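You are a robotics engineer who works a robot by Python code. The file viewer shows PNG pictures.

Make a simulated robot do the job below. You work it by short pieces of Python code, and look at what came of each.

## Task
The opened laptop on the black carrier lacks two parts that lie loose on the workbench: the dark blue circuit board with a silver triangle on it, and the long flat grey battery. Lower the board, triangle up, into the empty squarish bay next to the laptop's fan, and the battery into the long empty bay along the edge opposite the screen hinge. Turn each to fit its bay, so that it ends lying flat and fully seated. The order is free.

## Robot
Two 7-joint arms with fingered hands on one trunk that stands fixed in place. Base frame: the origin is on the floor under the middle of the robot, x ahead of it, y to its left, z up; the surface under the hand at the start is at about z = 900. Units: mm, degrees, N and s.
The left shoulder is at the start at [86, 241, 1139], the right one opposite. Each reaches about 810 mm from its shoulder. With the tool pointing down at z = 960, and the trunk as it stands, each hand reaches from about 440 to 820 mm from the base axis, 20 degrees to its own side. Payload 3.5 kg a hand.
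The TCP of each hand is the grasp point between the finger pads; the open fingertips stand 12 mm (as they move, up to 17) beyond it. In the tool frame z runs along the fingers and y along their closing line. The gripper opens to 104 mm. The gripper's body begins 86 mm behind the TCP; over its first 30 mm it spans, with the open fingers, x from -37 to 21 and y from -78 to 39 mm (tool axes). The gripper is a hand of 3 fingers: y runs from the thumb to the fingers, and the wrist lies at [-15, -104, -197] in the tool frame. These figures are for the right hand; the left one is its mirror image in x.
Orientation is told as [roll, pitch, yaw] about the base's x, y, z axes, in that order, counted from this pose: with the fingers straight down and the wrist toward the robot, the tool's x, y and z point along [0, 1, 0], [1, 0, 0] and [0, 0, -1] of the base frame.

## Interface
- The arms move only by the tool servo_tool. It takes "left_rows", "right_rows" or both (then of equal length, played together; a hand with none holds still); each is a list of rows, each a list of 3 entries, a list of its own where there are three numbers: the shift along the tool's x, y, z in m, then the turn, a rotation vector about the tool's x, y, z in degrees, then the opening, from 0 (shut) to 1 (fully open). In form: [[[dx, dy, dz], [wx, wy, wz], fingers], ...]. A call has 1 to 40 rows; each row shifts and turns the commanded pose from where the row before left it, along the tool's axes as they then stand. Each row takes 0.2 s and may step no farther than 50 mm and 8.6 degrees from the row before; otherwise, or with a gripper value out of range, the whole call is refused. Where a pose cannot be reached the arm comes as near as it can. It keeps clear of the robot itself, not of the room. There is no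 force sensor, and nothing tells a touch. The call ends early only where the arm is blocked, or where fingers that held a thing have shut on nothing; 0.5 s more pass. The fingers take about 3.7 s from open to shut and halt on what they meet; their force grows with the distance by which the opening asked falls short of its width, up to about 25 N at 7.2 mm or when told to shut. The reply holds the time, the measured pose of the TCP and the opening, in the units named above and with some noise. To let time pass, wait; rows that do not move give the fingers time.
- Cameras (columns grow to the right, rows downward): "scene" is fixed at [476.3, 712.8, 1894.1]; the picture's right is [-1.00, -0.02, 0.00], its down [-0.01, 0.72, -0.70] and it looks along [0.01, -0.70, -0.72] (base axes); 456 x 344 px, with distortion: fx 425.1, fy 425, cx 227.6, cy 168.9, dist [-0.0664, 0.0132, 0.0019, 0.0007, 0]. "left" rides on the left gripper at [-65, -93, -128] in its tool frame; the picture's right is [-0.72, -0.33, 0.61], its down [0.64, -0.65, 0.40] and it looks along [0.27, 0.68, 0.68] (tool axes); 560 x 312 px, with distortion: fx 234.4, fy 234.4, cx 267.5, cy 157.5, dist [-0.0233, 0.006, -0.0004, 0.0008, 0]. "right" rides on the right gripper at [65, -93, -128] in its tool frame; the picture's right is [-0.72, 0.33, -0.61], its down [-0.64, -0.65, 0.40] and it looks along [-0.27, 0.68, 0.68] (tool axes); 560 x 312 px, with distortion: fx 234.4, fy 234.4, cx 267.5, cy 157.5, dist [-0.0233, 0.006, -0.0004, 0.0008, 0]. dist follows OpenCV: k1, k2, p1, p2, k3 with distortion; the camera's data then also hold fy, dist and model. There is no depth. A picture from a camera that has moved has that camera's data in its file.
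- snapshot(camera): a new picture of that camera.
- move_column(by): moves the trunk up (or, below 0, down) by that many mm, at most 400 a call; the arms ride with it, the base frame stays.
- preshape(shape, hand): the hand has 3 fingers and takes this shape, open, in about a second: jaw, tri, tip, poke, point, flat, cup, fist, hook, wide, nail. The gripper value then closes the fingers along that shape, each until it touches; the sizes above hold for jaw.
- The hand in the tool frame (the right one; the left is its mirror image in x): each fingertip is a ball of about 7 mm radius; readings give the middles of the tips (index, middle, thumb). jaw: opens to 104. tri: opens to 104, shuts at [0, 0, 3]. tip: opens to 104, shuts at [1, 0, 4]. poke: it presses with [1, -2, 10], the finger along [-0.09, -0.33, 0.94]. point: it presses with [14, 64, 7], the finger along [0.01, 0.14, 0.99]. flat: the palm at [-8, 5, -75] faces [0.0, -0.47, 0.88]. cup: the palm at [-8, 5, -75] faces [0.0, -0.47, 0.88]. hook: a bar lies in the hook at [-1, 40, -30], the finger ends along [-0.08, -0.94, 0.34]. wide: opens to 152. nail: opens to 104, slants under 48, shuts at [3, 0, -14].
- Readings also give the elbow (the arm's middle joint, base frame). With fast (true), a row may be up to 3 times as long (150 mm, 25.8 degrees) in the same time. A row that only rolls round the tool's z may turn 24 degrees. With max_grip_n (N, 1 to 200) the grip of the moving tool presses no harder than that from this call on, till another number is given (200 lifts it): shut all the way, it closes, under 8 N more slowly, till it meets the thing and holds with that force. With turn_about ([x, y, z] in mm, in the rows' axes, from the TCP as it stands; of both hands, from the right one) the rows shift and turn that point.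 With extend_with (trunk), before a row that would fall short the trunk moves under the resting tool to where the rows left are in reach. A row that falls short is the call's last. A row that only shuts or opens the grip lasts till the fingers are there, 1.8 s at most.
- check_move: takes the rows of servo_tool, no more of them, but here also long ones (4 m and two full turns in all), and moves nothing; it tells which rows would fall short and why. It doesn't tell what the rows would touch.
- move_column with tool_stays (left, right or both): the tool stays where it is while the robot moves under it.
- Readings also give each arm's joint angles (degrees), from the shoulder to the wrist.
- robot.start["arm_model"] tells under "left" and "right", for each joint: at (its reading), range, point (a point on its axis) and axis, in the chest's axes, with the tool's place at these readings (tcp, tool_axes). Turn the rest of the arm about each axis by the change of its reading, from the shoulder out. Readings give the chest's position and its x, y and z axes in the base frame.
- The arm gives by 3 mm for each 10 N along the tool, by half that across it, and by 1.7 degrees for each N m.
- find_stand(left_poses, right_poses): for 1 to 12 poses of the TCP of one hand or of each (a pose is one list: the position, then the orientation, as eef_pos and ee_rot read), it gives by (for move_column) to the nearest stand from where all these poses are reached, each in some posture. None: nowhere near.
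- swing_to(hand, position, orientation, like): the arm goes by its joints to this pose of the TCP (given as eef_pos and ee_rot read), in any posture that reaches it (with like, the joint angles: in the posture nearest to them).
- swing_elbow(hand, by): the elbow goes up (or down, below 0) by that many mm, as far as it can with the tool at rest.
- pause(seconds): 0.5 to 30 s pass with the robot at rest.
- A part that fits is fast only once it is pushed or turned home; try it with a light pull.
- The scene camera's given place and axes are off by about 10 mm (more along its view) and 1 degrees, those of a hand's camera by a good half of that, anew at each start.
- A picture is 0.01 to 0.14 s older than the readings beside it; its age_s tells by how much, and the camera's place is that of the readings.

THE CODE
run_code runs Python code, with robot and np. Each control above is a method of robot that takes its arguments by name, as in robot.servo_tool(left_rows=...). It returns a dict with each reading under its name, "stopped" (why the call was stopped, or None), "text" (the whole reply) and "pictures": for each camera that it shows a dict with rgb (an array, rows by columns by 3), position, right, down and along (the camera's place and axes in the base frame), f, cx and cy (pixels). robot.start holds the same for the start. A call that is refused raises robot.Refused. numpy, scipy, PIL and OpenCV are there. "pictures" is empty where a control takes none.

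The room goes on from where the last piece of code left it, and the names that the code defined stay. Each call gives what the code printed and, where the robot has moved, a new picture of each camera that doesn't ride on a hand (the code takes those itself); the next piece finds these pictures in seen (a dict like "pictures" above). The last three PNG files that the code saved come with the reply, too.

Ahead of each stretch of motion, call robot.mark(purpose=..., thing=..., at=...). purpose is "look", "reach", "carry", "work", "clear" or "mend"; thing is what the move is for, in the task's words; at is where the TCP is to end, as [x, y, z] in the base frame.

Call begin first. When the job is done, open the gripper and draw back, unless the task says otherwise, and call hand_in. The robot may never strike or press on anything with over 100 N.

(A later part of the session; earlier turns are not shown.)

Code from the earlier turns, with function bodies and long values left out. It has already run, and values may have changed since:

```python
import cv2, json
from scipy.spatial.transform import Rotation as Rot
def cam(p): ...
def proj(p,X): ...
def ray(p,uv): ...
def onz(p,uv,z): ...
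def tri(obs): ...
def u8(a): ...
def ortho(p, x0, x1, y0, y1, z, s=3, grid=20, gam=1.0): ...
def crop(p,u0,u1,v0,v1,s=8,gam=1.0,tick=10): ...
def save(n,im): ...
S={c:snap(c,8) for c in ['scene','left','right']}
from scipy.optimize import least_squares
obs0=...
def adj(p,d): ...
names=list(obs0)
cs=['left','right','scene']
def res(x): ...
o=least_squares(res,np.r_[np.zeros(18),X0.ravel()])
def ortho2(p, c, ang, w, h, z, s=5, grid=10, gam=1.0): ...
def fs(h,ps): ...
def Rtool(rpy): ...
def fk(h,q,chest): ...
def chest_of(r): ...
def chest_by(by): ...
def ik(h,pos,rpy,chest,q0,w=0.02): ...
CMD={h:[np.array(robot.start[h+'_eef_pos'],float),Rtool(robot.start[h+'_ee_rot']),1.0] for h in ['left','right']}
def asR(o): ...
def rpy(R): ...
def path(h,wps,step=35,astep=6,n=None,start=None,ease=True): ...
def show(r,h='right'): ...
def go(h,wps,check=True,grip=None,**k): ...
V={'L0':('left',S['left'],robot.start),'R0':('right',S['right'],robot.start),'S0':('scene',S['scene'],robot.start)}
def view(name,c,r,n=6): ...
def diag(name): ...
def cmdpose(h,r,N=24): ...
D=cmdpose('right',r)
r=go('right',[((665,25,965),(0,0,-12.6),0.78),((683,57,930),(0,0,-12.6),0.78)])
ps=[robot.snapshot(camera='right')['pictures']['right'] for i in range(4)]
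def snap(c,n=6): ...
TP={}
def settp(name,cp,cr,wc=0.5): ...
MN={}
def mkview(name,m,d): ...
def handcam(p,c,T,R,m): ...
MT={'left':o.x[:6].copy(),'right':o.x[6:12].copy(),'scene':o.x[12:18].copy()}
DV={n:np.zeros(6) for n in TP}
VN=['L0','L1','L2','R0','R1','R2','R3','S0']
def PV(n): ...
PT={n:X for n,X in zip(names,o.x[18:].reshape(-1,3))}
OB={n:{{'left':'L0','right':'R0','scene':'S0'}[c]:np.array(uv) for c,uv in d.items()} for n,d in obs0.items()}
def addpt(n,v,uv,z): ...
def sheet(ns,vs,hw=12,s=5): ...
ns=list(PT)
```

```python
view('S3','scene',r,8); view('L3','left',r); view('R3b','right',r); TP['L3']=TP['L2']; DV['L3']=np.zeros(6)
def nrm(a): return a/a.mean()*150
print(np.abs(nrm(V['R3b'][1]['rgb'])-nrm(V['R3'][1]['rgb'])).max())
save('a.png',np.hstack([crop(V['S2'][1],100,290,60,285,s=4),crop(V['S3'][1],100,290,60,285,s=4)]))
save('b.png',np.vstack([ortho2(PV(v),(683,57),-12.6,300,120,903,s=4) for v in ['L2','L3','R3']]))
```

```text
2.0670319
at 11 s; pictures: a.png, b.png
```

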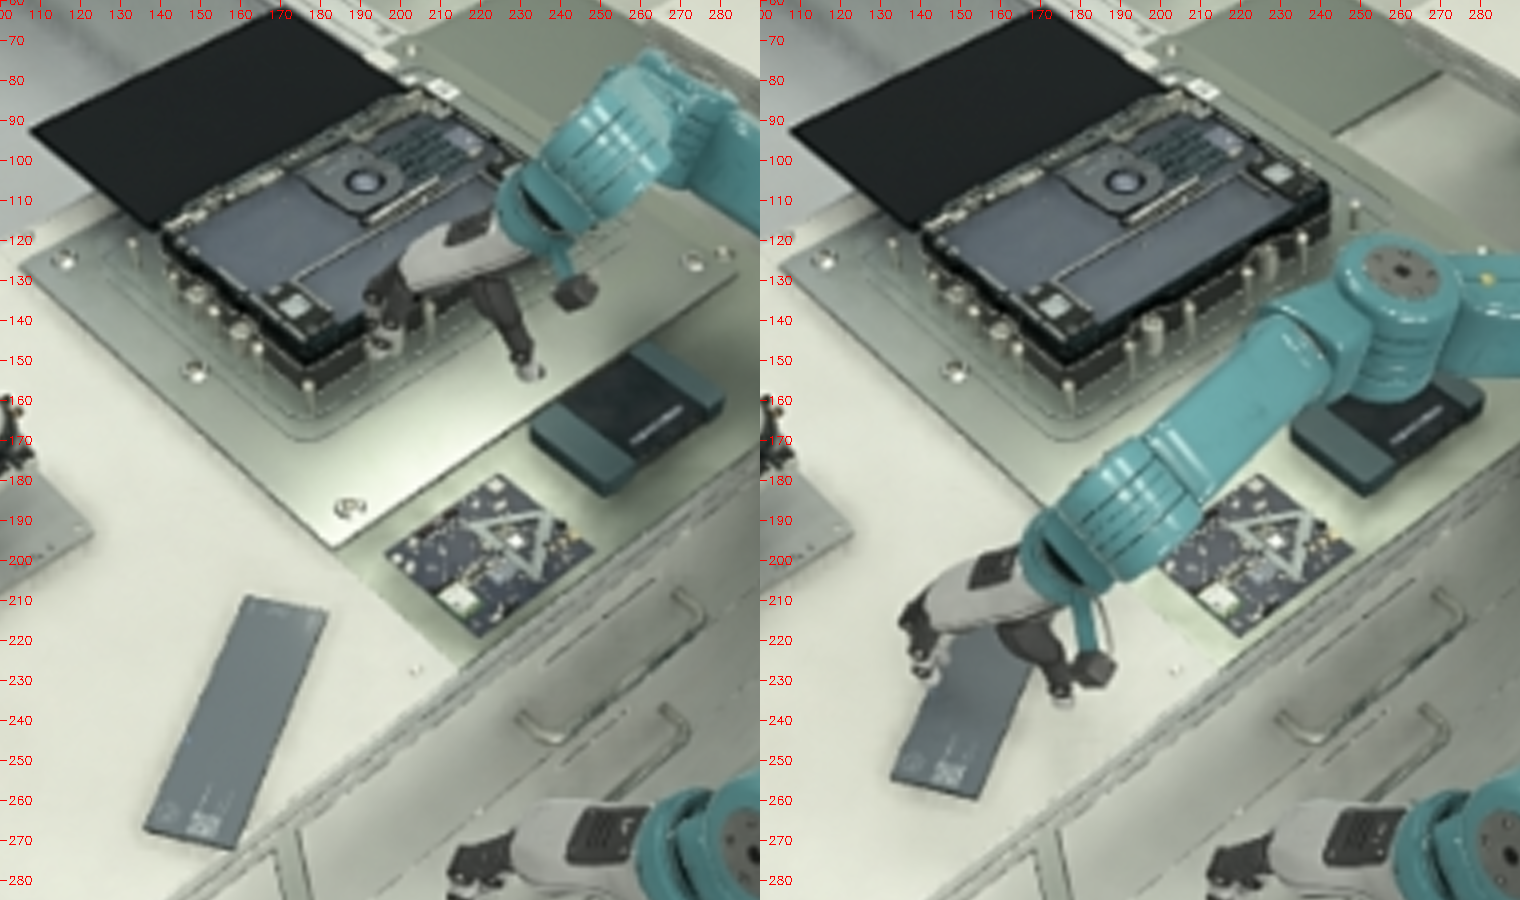

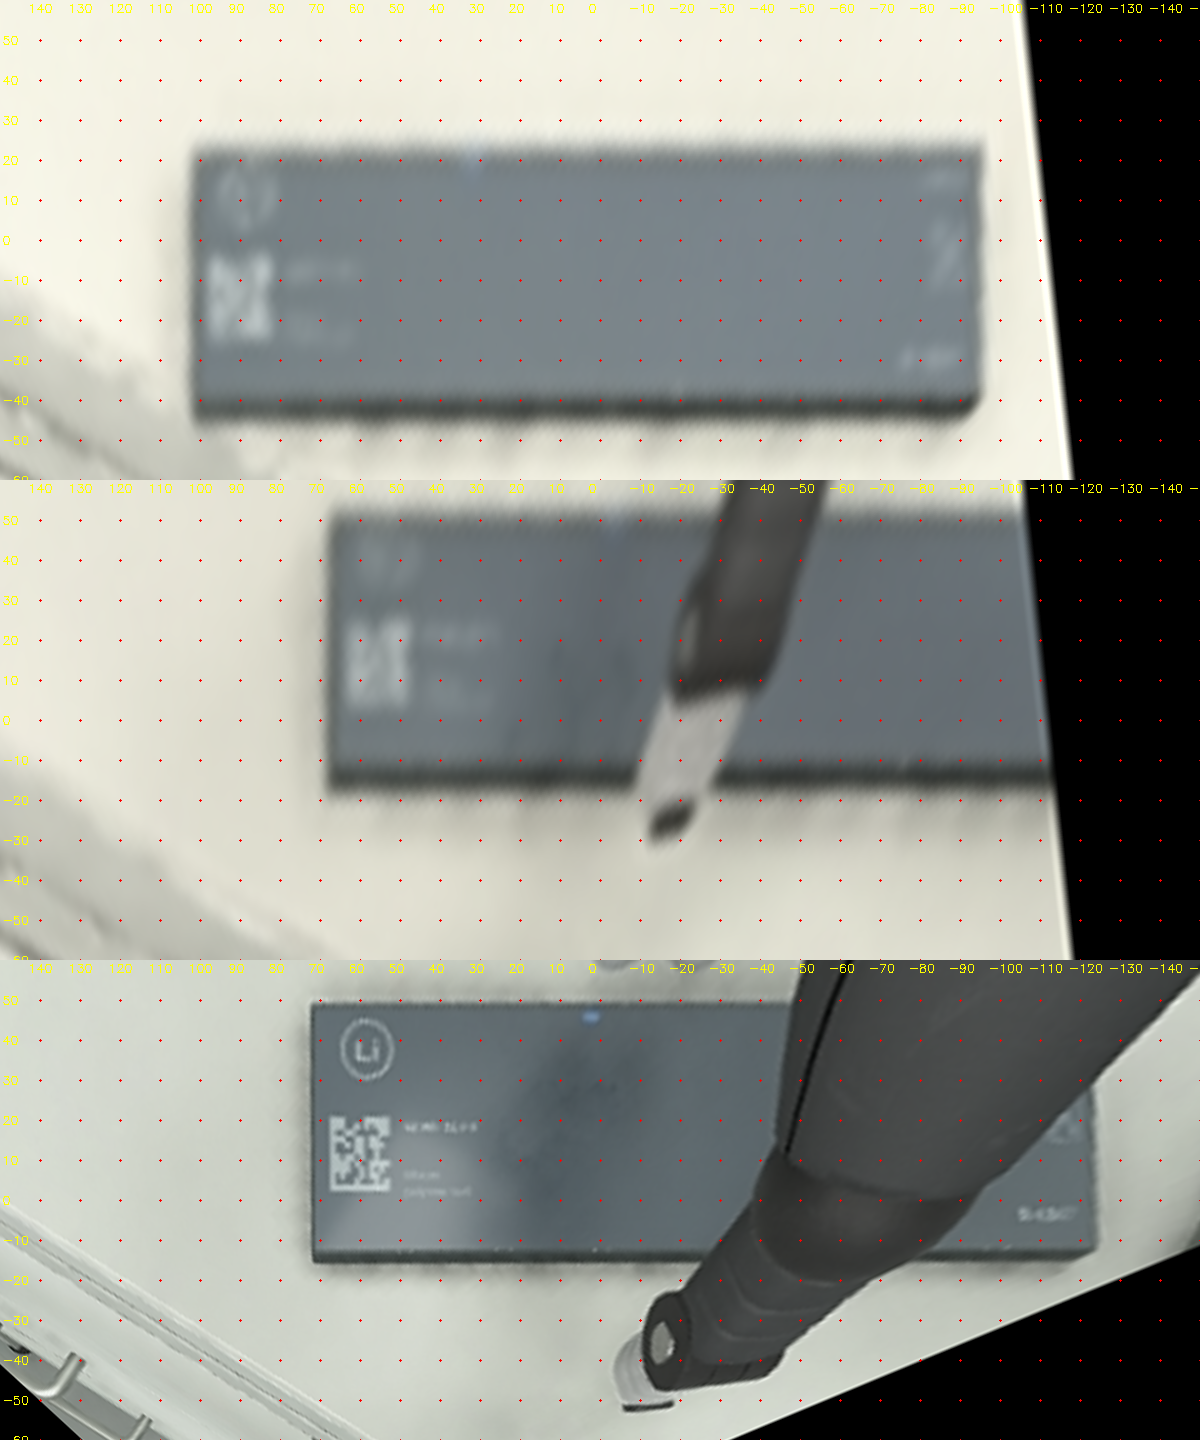

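```python
def gray(a): return a.mean(2).astype(np.float32)
def match(n,ref,v,hw=9,sr=10,s=4,Xv=None,blur=0.7):
    pr=PV(ref); Xr=onz(pr,OB[n][ref],PT[n][2])[0]; Xv=PT[n] if Xv is None else Xv
    t=ortho2(pr,Xr,0,2*hw,2*hw,Xr[2],s=s,grid=None); p=PV(v)
    uv=proj(p,Xv)
    if not(4<uv[0]<p['rgb'].shape[1]-4 and 4<uv[1]<p['rgb'].shape[0]-4): return None,0
    im=ortho2(p,Xv,0,2*(hw+sr),2*(hw+sr),Xv[2],s=s,grid=None)
    t=cv2.GaussianBlur(gray(t),(0,0),blur*s); im=cv2.GaussianBlur(gray(im),(0,0),blur*s*0.6)
    m=cv2.matchTemplate(im,t,cv2.TM_CCOEFF_NORMED); i,j=np.unravel_index(m.argmax(),m.shape)
    if i in(0,m.shape[0]-1) or j in(0,m.shape[1]-1): return None,0
    di=.5*(m[i-1,j]-m[i+1,j])/(m[i-1,j]-2*m[i,j]+m[i+1,j]); dj=.5*(m[i,j-1]-m[i,j+1])/(m[i,j-1]-2*m[i,j]+m[i,j+1])
    X=Xv+np.array([sr-(i+di)/s,sr-(j+dj)/s,0]); return proj(p,X),m[i,j]
BATN=['qr','li','blue','cFL','cNL','cNR','cFR','bin','txt']; NEWV=['R3','L3','S3']
SH=np.array([27*.976-35*.218,-27*.218-35*.976,0])
for n in ['qr','li','blue','cFL','cNL','cNR','txt']: PT[n]=PT[n]-SH
for n in ['p1','p2','p3','p4','p5','bolt1','bolt2','bolt3','tsc','s1','s2','s3']: OB.pop(n,None)
for n,uv in {'bA':(130.7,151.3),'bB':(174.8,264.4),'wh':(159,255.7),'pk':(141,196.8),'r1':(51.7,295.5)}.items(): addpt(n,'R2',uv,PT[n][2])
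addpt('t1','R2',(117,223),902.7); addpt('t2','R2',(99.3,296.7),902.7); addpt('t3','R2',(21,259.7),902.7)
spec={}
for n in ['bA','bB','wh','pk','r1','w2','w3','w4','t1','t2','t3','k1','k2']: spec[n]=('R2',['L0','L1','R0','R1','S0'],8)
spec['wl']=('R2',['L0','L1','R0','R1','S0'],15); spec['wh']=('R2',['L0','R0','R1','S0'],9); spec['bB']=('R2',['L0','R0','R1','S0'],7)
spec['bC']=('L0',['L1','S0'],7); spec['bD']=('L0',['L1','L2','S0'],7)
for n in ['qr','li','cFL']: spec[n]=('R3',['L0','L1','L2','S0','L3','S3'],12)
spec['blue']=('R3',['R1'],6); spec['txt']=('R3',['R0','R1','R2','L0'],8); spec['cFR']=('R2',['R0','R1','L0','L1','L2'],8); spec['bin']=('R2',['R0','R1'],9)
spec['lab1']=('R0',['L0','R1','R2','S0'],14); spec['lab2']=('R0',['S0'],14); spec['fan']=('R0',['S0'],20)
spec['fs1']=('R2',['R0','R1'],7); spec['fs2']=('R2',['R0','R1'],7); spec['fs3']=('R1',['R3'],7)
for n in ['r2','cNL','cNR']: OB.pop(n,None)
TIPS=[('right',[6.7,48.5,3.7],(274.3,160.3)),('right',[-11.4,46.7,3.9],(288.2,172.3))]
def rematch(sr,thr=0.75):
    for n,(ref,vs,hw) in spec.items():
        d={ref:OB[n][ref]}
        for v in vs:
            uv,sc=match(n,ref,v,hw,sr,Xv=PT[n]+(SH if n in BATN and v in NEWV else 0))
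            if sc>thr: d[v]=uv
        OB[n]=d
def BA(verbose=True):
    global SH
    ns=[n for n in OB if len(OB[n])>1]; vs=sorted({v for n in ns for v in OB[n]}); hv=[v for v in vs if V[v][0]!='scene']
    idx={v:[i for i,n in enumerate(ns) if v in OB[n]] for v in vs}; uvs={v:np.array([OB[ns[i]][v] for i in idx[v]]) for v in vs}
    isb=np.array([n in BATN for n in ns])[:,None]
    def unpack(x):
        return {c:x[6*i:6*i+6] for i,c in enumerate(cs)},{v:x[20+6*i:26+6*i] for i,v in enumerate(hv)},x[20+6*len(hv):].reshape(-1,3),np.r_[x[18:20],0]
    def f(x,det=False):
        M,D,X,sh=unpack(x); rr=[]; dd={}
        for v in vs:
            p=mkview(v,M[V[v][0]],D.get(v)); e=proj(p,(X+isb*sh*(v in NEWV))[idx[v]])-uvs[v]; dd[v]=e
            e=e/(0.25 if V[v][0]=='right' else 0.35); nn=np.linalg.norm(e,axis=1,keepdims=True)+1e-9
            rr.append((e*np.sqrt(4*np.log1p(nn**2/4))/nn).ravel())
        for c,t,uv in TIPS:
            p=handcam(S[c],c,np.zeros(3),np.eye(3),M[c]); e=proj(p,np.array(t))-uv; rr.append(e/0.7); dd[str(t)]=e
        if det: return dd
        rr.append(x[:12]/np.array([3.5,3.5,5,.5,.5,.5]*2)); rr.append(x[12:18]/np.array([7,7,12,1,1,1]))
        for v in hv: rr.append(D[v]/np.array([.5,.5,.5,.07,.07,.07]))
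        if 'L3' in D: rr.append((D['L3']-D['L2'])/np.array([.15,.15,.15,.02,.02,.02]))
        return np.concatenate(rr)
    x0=np.r_[np.concatenate([MT[c] for c in cs]),SH[:2],np.concatenate([DV[v] for v in hv]),np.array([PT[n] for n in ns]).ravel()]
    oo=least_squares(f,x0,x_scale='jac',max_nfev=60); M,D,X,SH=unpack(oo.x); MT.update(M); DV.update(D)
    for n,Xi in zip(ns,X): PT[n]=Xi
    if verbose:
        sd=np.sqrt(np.diag(np.linalg.inv(oo.jac.T@oo.jac))); dd=f(oo.x,True)
        print('cost',oo.cost,len(oo.fun)-len(x0),'SH',SH); [print(c,M[c],sd[6*i:6*i+6]) for i,c in enumerate(cs)]
        for v in vs: print(v,len(idx[v]),np.median(np.linalg.norm(dd[v],axis=1)).round(2),D.get(v),[(ns[i],e.round(1).tolist()) for i,e in zip(idx[v],dd[v]) if np.linalg.norm(e)>0.9])
        print([dd[str(t)] for c,t,uv in TIPS])
        for n,Xi,s_ in zip(ns,X,sd[20+6*len(hv):].reshape(-1,3)): print(n,Xi,s_,len(OB[n]))
rematch(13); BA(False); rematch(4); BA()
```

```text
cost 34.137482738187295 175 SH [ 16.37 -38.33   0.  ]
left [-3.41  0.62  0.97  0.83 -0.03 -0.04] [2.   1.94 2.09 0.18 0.18 0.17]
right [ 0.71 -2.72 -1.02 -0.06 -0.18  0.5 ] [0.69 0.74 2.34 0.17 0.15 0.12]
scene [ 2.99  3.25 -9.53  1.35  0.58  0.58] [5.89 5.45 4.28 0.23 0.26 0.19]
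L0 20 0.14 [-0.17  0.17 -0.1   0.04  0.01 -0.02] []
L1 14 0.16 [ 0.24  0.    0.13 -0.01 -0.02  0.03] []
L2 3 0.46 [-0.04 -0.1   0.02 -0.01  0.01 -0.  ] []
L3 2 0.66 [-0.06 -0.07 -0.03 -0.01  0.02 -0.  ] []
R0 20 0.08 [ 0.12 -0.26 -0.02 -0.01 -0.04  0.03] []
R1 22 0.05 [-0.49  0.21 -0.45  0.01  0.05 -0.07] []
R2 20 0.09 [ 0.05  0.04  0.48 -0.01 -0.01  0.03] []
R3 6 0.05 [ 0.37 -0.02 -0.04 -0.   -0.    0.01] []
S0 18 0.16 None []
S3 2 0.33 None []
[array([ 0.1 , -1.41]), array([-0.1 ,  1.26])]
bA [597.32 -87.29 894.87] [1.4  1.23 1.66] 6
bB [ 511.19 -173.78  894.06] [1.46 1.26 1.61] 5
bC [434.37 -96.1  893.95] [1.46 1.5  1.86] 3
bD [520.72 -10.64 892.57] [1.39 1.46 1.86] 4
wh [ 513.42 -155.81  898.1 ] [1.44 1.27 1.61] 5
r1 [467.35 -97.18 896.71] [1.43 1.35 1.67] 4
pk [ 557.32 -117.31  897.76] [1.41 1.25 1.69] 4
lab1 [ 682.76 -293.35  957.19] [1.57 1.12 1.68] 5
lab2 [ 505.64 -473.58  956.74] [2.16 1.88 3.03] 2
fan [ 640.51 -456.33  957.02] [2.35 1.53 2.47] 2
wl [536.07 -44.24 898.18] [1.37 1.31 1.66] 6
k1 [506.47 -88.66 899.5 ] [1.4  1.31 1.62] 5
k2 [473.96 -96.6  899.47] [1.42 1.35 1.6 ] 6
w2 [ 509.16 -136.73  897.16] [1.43 1.28 1.58] 6
w3 [574.78 -96.74 897.22] [1.39 1.24 1.63] 6
w4 [ 527.46 -136.22  897.56] [1.42 1.26 1.59] 6
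qr [696.06 152.53 899.87] [1.73 1.38 2.5 ] 4
li [720.37 145.11 901.66] [2.05 1.44 2.74] 2
blue [719.02  86.34 898.37] [1.44 1.26 1.78] 2
cFL [737.69 155.86 898.13] [1.76 1.34 2.22] 7
cFR [697.99 -39.54 894.67] [1.41 1.2  1.71] 6
bin [669.54 -26.62 898.19] [1.54 1.27 1.96] 3
txt [644.99 -16.78 898.61] [1.39 1.24 1.63] 5
fs1 [833.96 -98.99 899.07] [2.01 1.21 2.13] 3
fs2 [ 923.53 -184.54  896.64] [4.08 1.47 3.23] 2
fs3 [921.06 -10.38 899.35] [1.78 1.28 1.91] 2
t1 [ 526.97 -110.32  899.83] [1.4  1.28 1.6 ] 6
t2 [ 473.   -125.73  899.72] [1.44 1.33 1.59] 5
t3 [483.05 -68.6  899.74] [1.41 1.35 1.66] 5
at 11 s; pictures: none, as the robot has not moved
```

```python
T,R=TP['R3']
for t,a,b in [([6.7,48.5,3.7],(274.3,160.3),(294.7,34.7)),([-11.4,46.7,3.9],(288.2,172.3),(300.8,27.8))]:
    X,e=tri([(PV('R3'),a),(PV('L3'),b)]); print(X,e,T+R@np.array(t))
def overlay(p,box,s,polys=(),balls=(),gam=1.0):
    im=crop(p,*box,s=s,gam=gam); o=np.array([box[0],box[2]])
    for P,col in polys:
        P=np.array(P,float); Q=np.concatenate([np.linspace(P[i],P[i+1],20) for i in range(len(P)-1)])
        cv2.polylines(im,[((proj(p,Q)-o)*s*16).astype(np.int32)],False,col,1,cv2.LINE_AA,4)
    for X,rad in balls:
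        d=X-p['position']; d/=np.linalg.norm(d); e1=np.cross(d,[0,0,1]); e1/=np.linalg.norm(e1); e2=np.cross(d,e1); th=np.linspace(0,2*np.pi,40)[:,None]
        cv2.polylines(im,[((proj(p,X+rad*(np.cos(th)*e1+np.sin(th)*e2))-o)*s*16).astype(np.int32)],False,(255,0,0),1,cv2.LINE_AA,4)
    return im
balls=[(T+R@np.array(t),7) for t in r['right_fingertips']]
save('a.png',np.hstack([overlay(PV('L3'),(275,340,10,60),12,balls=balls),overlay(PV('S3'),(128,188,195,245),12,balls=balls)]))
save('b.png',overlay(PV('R3'),(200,330,130,300),7,balls=balls))
save('c.png',np.vstack([ortho2(PV(v),np.array([686,62])+(SH[:2] if v in NEWV else 0),-12.6,240,80,899,s=4) for v in ['R3','L3','R1','R2']]))
```

```text
[727.57  55.96 929.78] [np.float64(0.12709607535136674), np.float64(0.12709607535140893)] [732.17  53.72 925.95]
[725.58  38.87 928.58] [np.float64(0.07278867356369333), np.float64(0.072788673563746)] [726.45  36.45 925.77]
at 11 s; pictures: a.png, b.png, c.png
```

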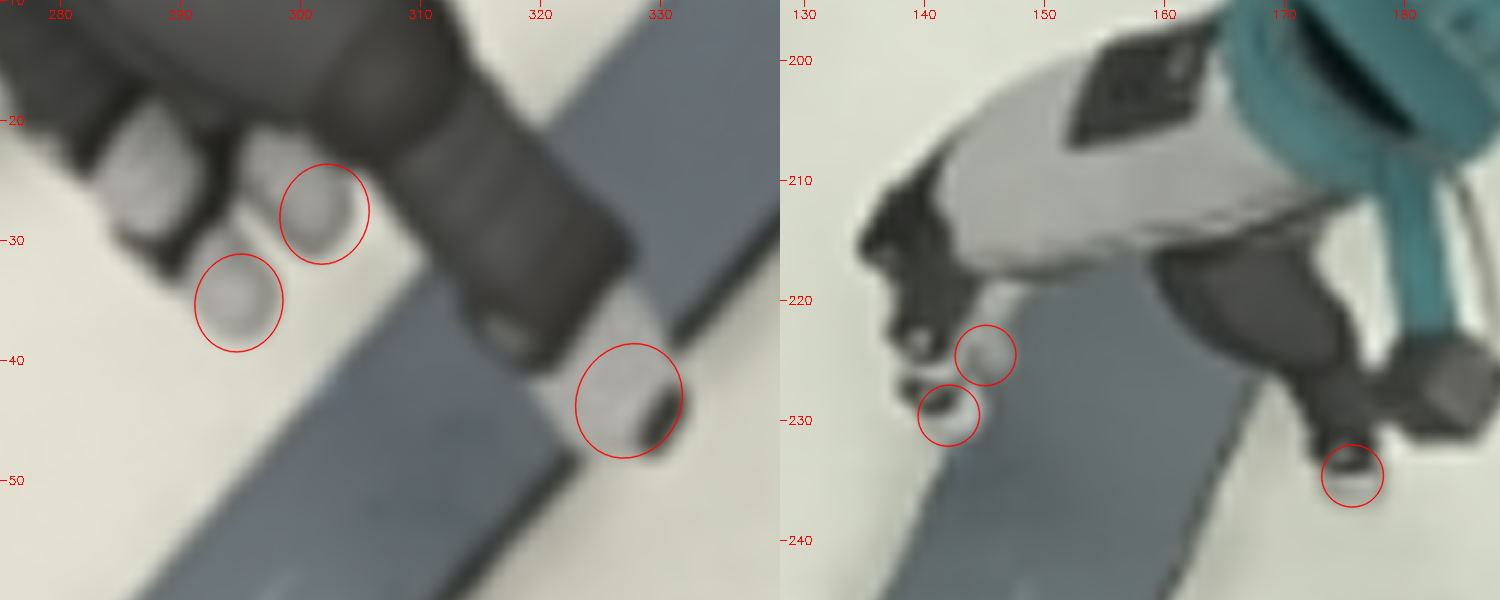

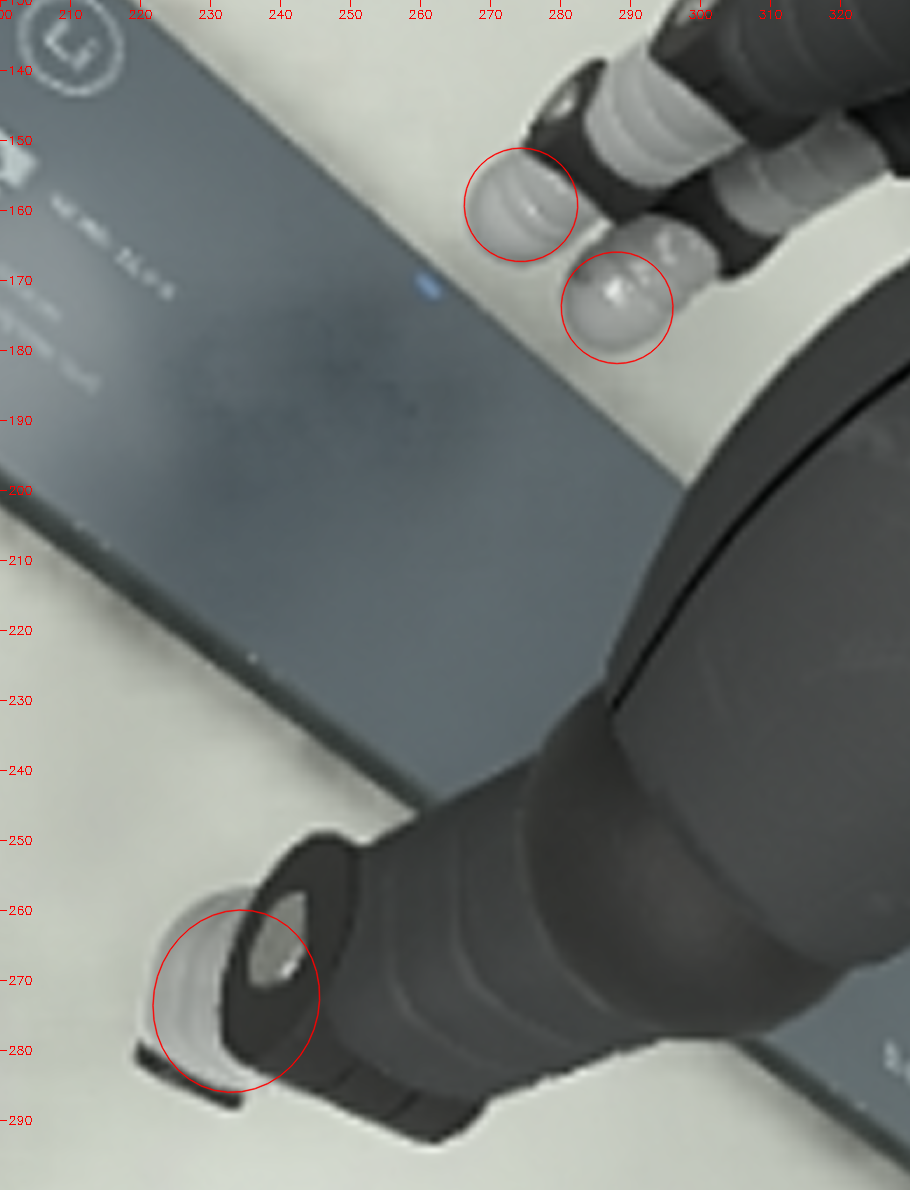

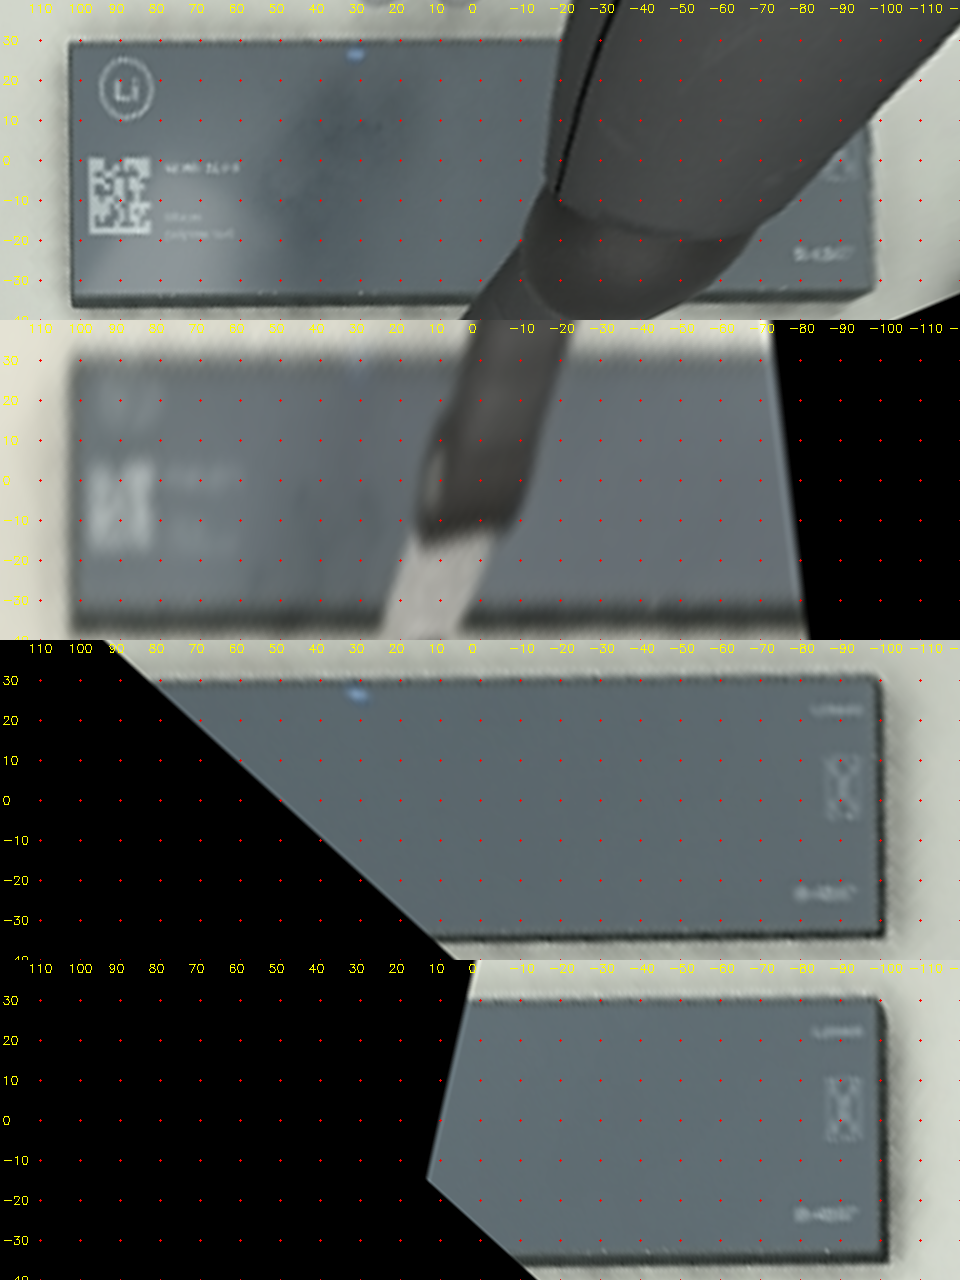

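```python
robot.mark(purpose='reach',thing='battery',at=[701.4,27.5,905])
r=go('right',[((700,29.5,921),(0,0,-12.3),0.78),((701.4,27.5,914),(0,0,-12.3),0.78),((701.4,27.5,905),(0,0,-12.3),0.78)],step=9)
if r:
    view('R4','right',r); view('L4','left',r); view('S4','scene',r); diag('R4'); settp('R4',CMD['right'][0],CMD['right'][1],wc=1); DV['R4']=np.zeros(6); TP['L4']=TP['L3']; DV['L4']=DV['L3']
    T,R=TP['R4']; balls=[(T+R@np.array(t),7) for t in r['right_fingertips']]
    save('a.png',np.hstack([overlay(PV('L4'),(295,360,0,50),12,balls=balls),overlay(PV('S4'),(128,188,195,245),12,balls=balls)]))
    save('b.png',crop(V['R4'][1],130,360,70,312,s=5))
    save('c.png',np.vstack([ortho2(PV(v),[701.7,26.1],-12.3,240,110,899,s=5) for v in ['R3','R4']]))
```

```text
stopped None t 12.6 right [702.1, 28.3, 904.2] [-0.1, -0.1, -12.2] w 81.4 tips [[6.7, 48.5, 3.7], [-11.4, 46.7, 3.9], [-0.7, -47.6, 3.0]] 
  q [120.2, -4.7, -88.1, 53.9, 63.1, -84.8, 70.8] elbow [430.8, -185.1, 1064.0] chest [118.8, 0.2, 1013.0]
R4 read [702.1  28.3 904.2] fk [701.37  28.06 905.34] [ -0.06  -0.16 -12.15] cam in tool(read) [  64.62  -92.16 -128.57] (fk) [  65.18  -91.31 -127.48] [-0.7198, 0.3268, -0.6125, -0.6406, -0.6527, 0.4045, -0.2676, 0.6835, 0.6791]
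at 13 s; pictures: scene, a.png, b.png, c.png
```

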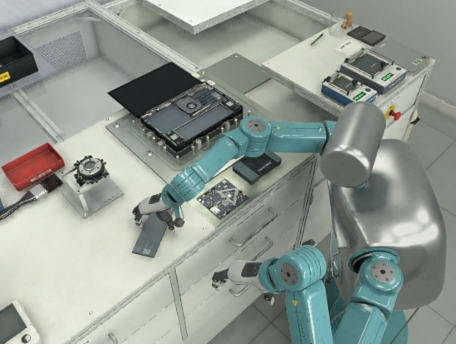

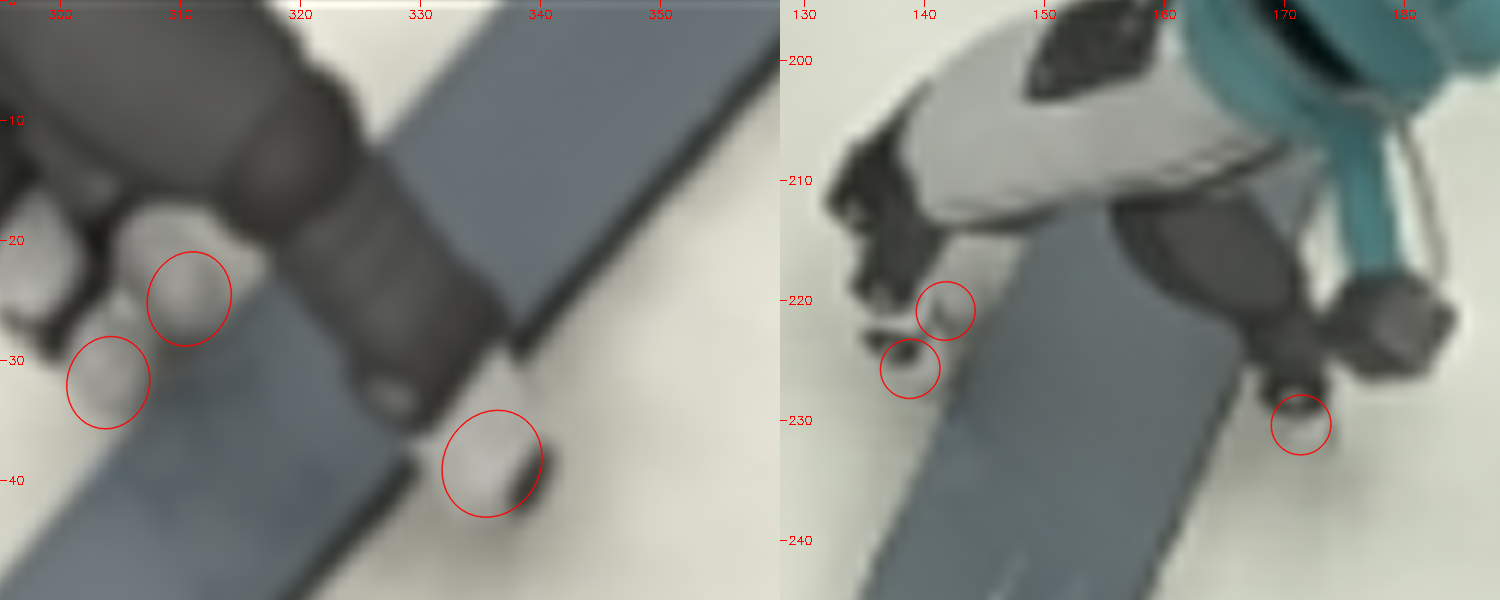

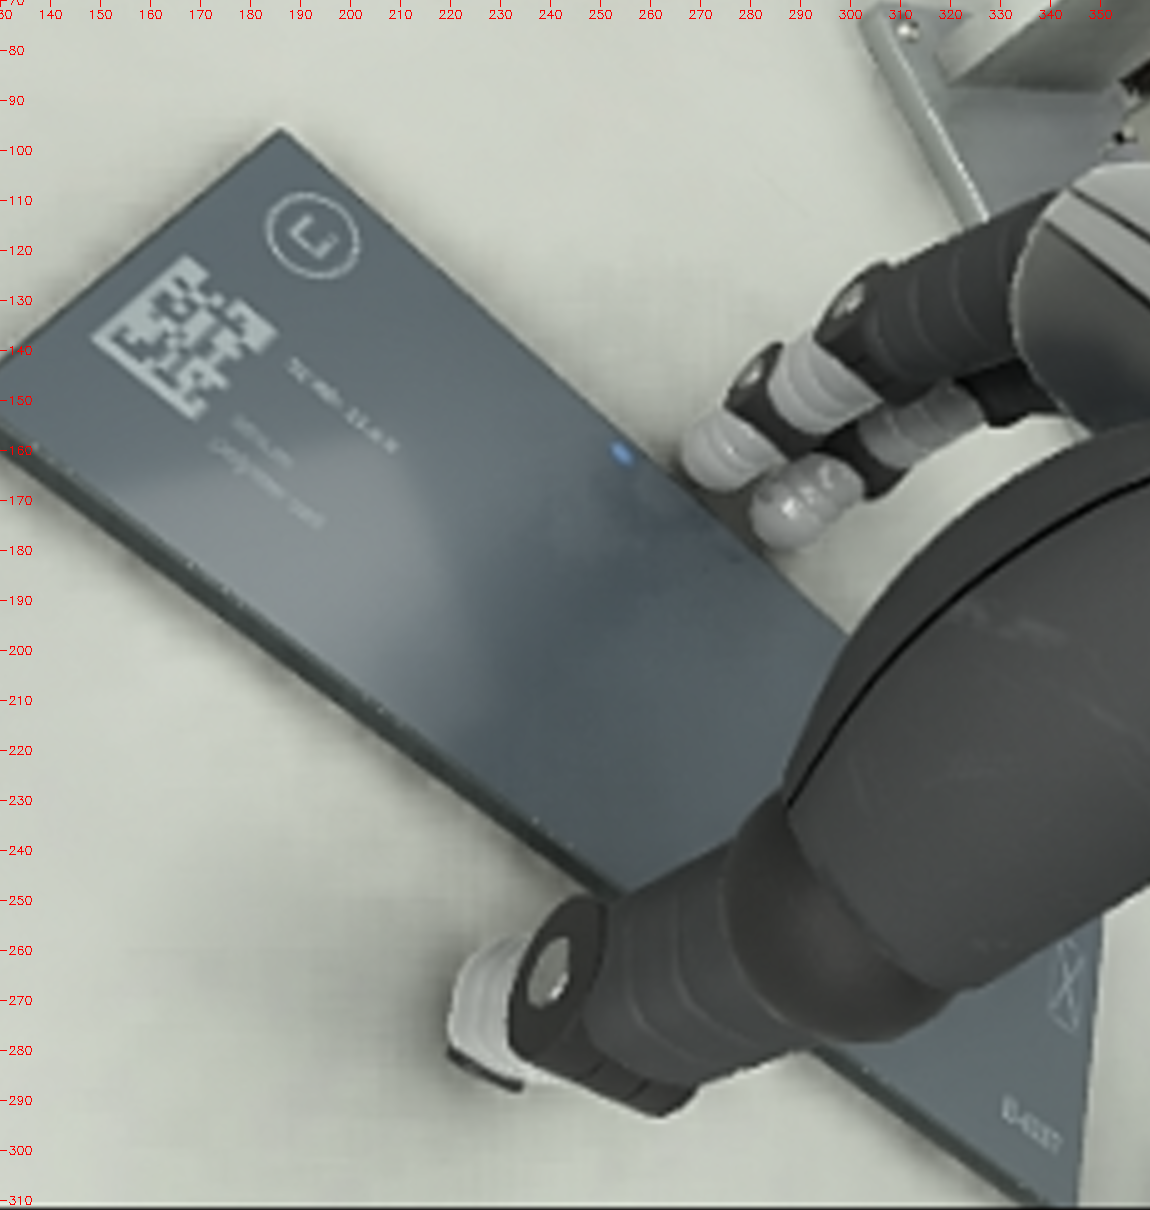

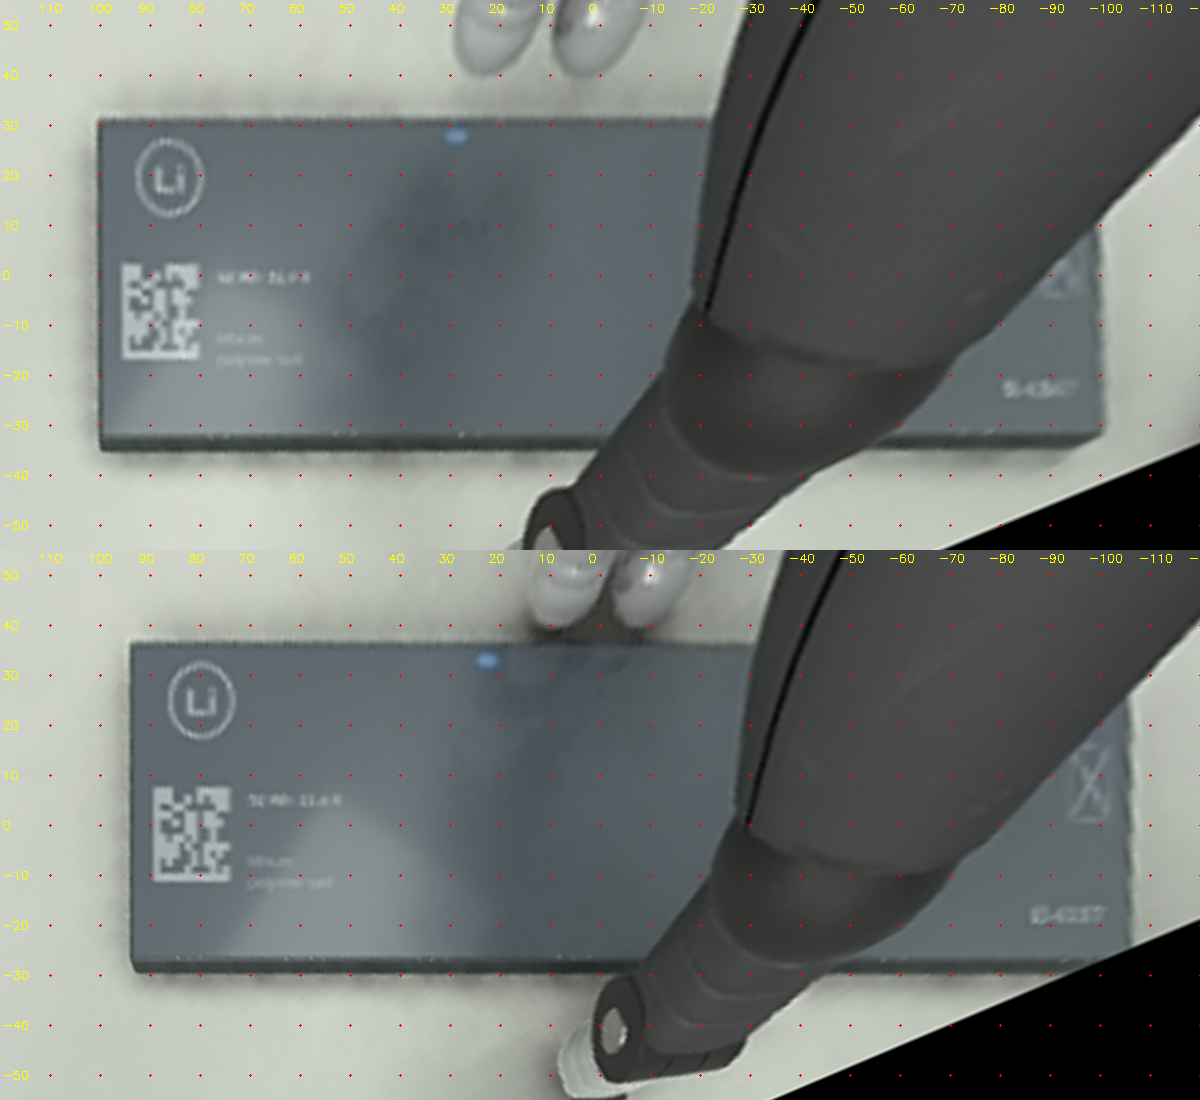

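```python
view('R4b','right',r); print(np.abs(nrm(V['R4b'][1]['rgb'])-nrm(V['R4'][1]['rgb'])).max())
NEWV=['R4','L3','S3']
d=np.array([5*.977-6.3*.213,-5*.213-6.3*.977,0]); SH=SH+d
for n in ['qr','li','blue','cFL','txt']:
    X=onz(PV('R3'),OB[n]['R3'],899)[0]+d; OB[n]={'R4':proj(PV('R4'),X)}; PT[n]=X-SH; spec[n]=('R4',)+spec[n][1:]
spec['fs3']=('R1',['R3','R4'],7); spec['cFR']=('R2',['R0','R1'],8)
rematch(5); BA()
save('c.png',np.vstack([ortho2(PV(v),[701.7,26.1],-12.3,240,90,899,s=4) for v in ['R4','L3','L4']]))
```

```text
5.8315735
cost 23.93302497187129 158 SH [ 19.11 -45.49   0.  ]
left [-3.41  1.63 -0.57  0.69  0.15 -0.06] [2.07 2.02 2.16 0.19 0.19 0.18]
right [ 0.22 -2.8  -2.26 -0.05 -0.28  0.48] [0.74 0.76 2.4  0.17 0.16 0.13]
scene [  0.81   2.43 -14.2    1.38   0.46   0.49] [5.91 5.51 4.44 0.24 0.26 0.22]
L0 19 0.12 [-0.26  0.04 -0.21  0.02  0.03 -0.02] []
L1 14 0.11 [ 0.1   0.06 -0.03  0.01  0.    0.02] []
L2 3 0.1 [ 0.15 -0.12  0.27 -0.03 -0.02  0.01] []
R0 20 0.07 [ 0.02 -0.18  0.02 -0.   -0.03  0.03] []
R1 22 0.07 [-0.39  0.19 -0.36  0.03  0.05 -0.08] []
R2 20 0.1 [ 0.29 -0.07  0.41 -0.02 -0.01  0.02] []
R3 1 0.06 [ 0.1   0.06  0.13 -0.   -0.01  0.01] []
R4 4 0.07 [ 0.   -0.   -0.24 -0.01  0.01  0.03] []
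S0 17 0.13 None []
[array([ 0.17, -1.36]), array([-0.12,  1.22])]
bA [597.17 -86.95 895.3 ] [1.41 1.27 1.69] 6
bB [ 510.87 -173.43  894.38] [1.47 1.29 1.64] 5
bC [434.02 -95.56 894.07] [1.48 1.54 1.88] 3
bD [520.44  -9.99 893.76] [1.41 1.51 1.86] 4
wh [ 513.12 -155.44  898.41] [1.45 1.29 1.63] 5
r1 [467.06 -96.69 896.91] [1.45 1.39 1.69] 4
pk [ 557.13 -116.95  898.05] [1.42 1.28 1.71] 4
lab1 [ 682.38 -293.28  957.96] [1.59 1.13 1.73] 5
lab2 [ 504.52 -473.06  958.15] [2.21 1.91 3.08] 2
fan [ 639.64 -456.19  958.14] [2.41 1.54 2.53] 2
wl [535.92 -43.78 898.42] [1.39 1.36 1.67] 6
k1 [506.23 -88.21 899.74] [1.41 1.35 1.64] 5
k2 [473.68 -96.13 899.69] [1.44 1.39 1.62] 6
w2 [ 508.88 -136.34  897.44] [1.44 1.31 1.61] 6
w3 [574.62 -96.39 897.58] [1.4  1.28 1.66] 6
w4 [ 527.2  -135.85  897.89] [1.43 1.29 1.62] 6
qr [696.43 152.97 899.67] [1.74 1.49 2.33] 4
blue [719.51  86.65 898.26] [1.49 1.36 1.79] 2
cFL [738.63 156.58 897.92] [1.84 1.48 2.19] 5
cFR [697.84 -39.37 895.11] [1.62 1.3  2.02] 3
bin [669.63 -26.26 898.42] [1.55 1.32 1.98] 3
txt [645.26 -17.35 898.41] [1.41 1.3  1.64] 5
fs1 [834.13 -98.94 899.62] [2.04 1.26 2.19] 3
fs2 [ 923.87 -184.76  897.31] [4.12 1.51 3.31] 2
fs3 [921.07 -10.43 900.13] [1.93 1.32 1.96] 2
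t1 [ 526.73 -109.92  900.14] [1.42 1.31 1.62] 6
t2 [ 472.69 -125.27  899.95] [1.46 1.36 1.61] 5
t3 [482.81 -68.1  900.  ] [1.42 1.4  1.69] 5
at 13 s; pictures: c.png
```

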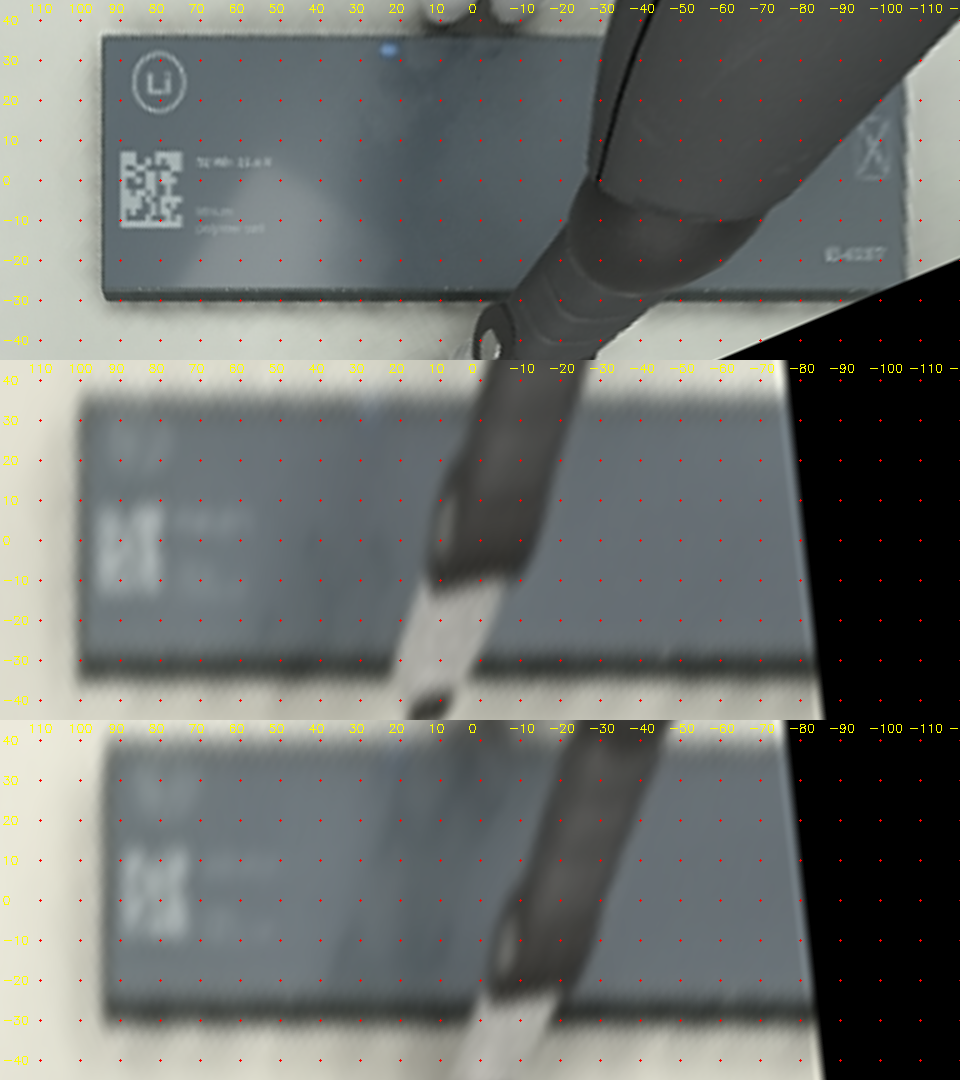

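```python
def ax(ang): 
    a=np.array([np.cos(np.radians(ang)),np.sin(np.radians(ang)),0]); return a,np.array([-a[1],a[0],0])
a,b=ax(-12.3); G=np.array([701.7,26.1,904.0])+a*4.3+b*(-6.5+1.3); print(G)
robot.mark(purpose='reach',thing='battery',at=G.round(1).tolist())
rows,end=path('right',[(G,(0,0,-12.3),0.68)],n=3)
rows+=[[[0,0,0],[0,0,0],0.0]]
r=robot.servo_tool(right_rows=rows,max_grip_n=14); end[2]=0.0; CMD['right']=end; show(r); print(r['text'])
def rview(name,r,wc=0.8):
    view(name,'right',r); settp(name,CMD['right'][0],CMD['right'][1],wc=wc); DV[name]=np.zeros(6)
    pf,Rf,_=fk('right',np.array(r['right_joint angles']),chest_of(r)); print(name,'cmd',CMD['right'][0],'fk',pf,rpy(Rf))
rview('R5',r); view('L5','left',r); TP['L5']=TP['L3']; DV['L5']=DV['L3']
T,R=TP['R5']; balls=[(T+R@np.array(t),7) for t in r['right_fingertips']]
save('a.png',crop(V['L5'][1],285,360,0,70,s=12))
save('b.png',crop(V['R5'][1],110,360,70,312,s=5))
save('c.png',np.vstack([ortho2(PV(v),G,-12.3,240,110,898.5,s=5) for v in ['R4','R5']]))
```

```text
[704.79  20.1  904.  ]
stopped None t 14.0 right [703.4, 19.6, 903.9] [0.0, 0.0, -12.2] w 60.0 tips [[5.4, 38.3, 4.3], [-11.1, 38.8, 3.9], [0.1, -35.7, 2.8]] 
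  q [120.0, -3.5, -88.0, 54.7, 63.0, -84.7, 70.5] elbow [432.7, -194.0, 1060.6] chest [118.7, 0.2, 1013.0]
time: 14.0
left_eef_pos: [447.3, 290.0, 1040.1]
left_ee_rot: [-0.1, 0.1, -20.1]
left_gripper_width: 103.6
left_shape: jaw
left_fingertips: [[-6.5, 58.1, 3.1], [11.1, 58.7, 3.5], [0.7, -59.1, 1.7]]
left_joint angles: [106.2, 63.8, -30.0, 121.7, 96.9, -109.7, 36.1]
left_elbow: [285.3, 503.9, 1024.3]
right_eef_pos: [703.4, 19.6, 903.9]
right_ee_rot: [0.0, 0.0, -12.2]
right_gripper_width: 60.0
right_shape: jaw
right_fingertips: [[5.4, 38.3, 4.3], [-11.1, 38.8, 3.9], [0.1, -35.7, 2.8]]
right_joint angles: [120.0, -3.5, -88.0, 54.7, 63.0, -84.7, 70.5]
right_elbow: [432.7, -194.0, 1060.6]
right joints allow a turn about the tool's z of: [20.0, -80.0]
trunk travel left (down, up): [-107.0, 648.0]
chest position: [118.7, 0.2, 1013.0]
chest axes: [[0.9437, 0.0, -0.3308], [0.0, 1.0, 0.0], [0.3308, 0.0, 0.9437]]
R5 cmd [704.79  20.1  904.  ] fk [703.75  20.48 904.62] [ -0.07  -0.08 -12.24]
at 14 s; pictures: scene, a.png, b.png, c.png
```

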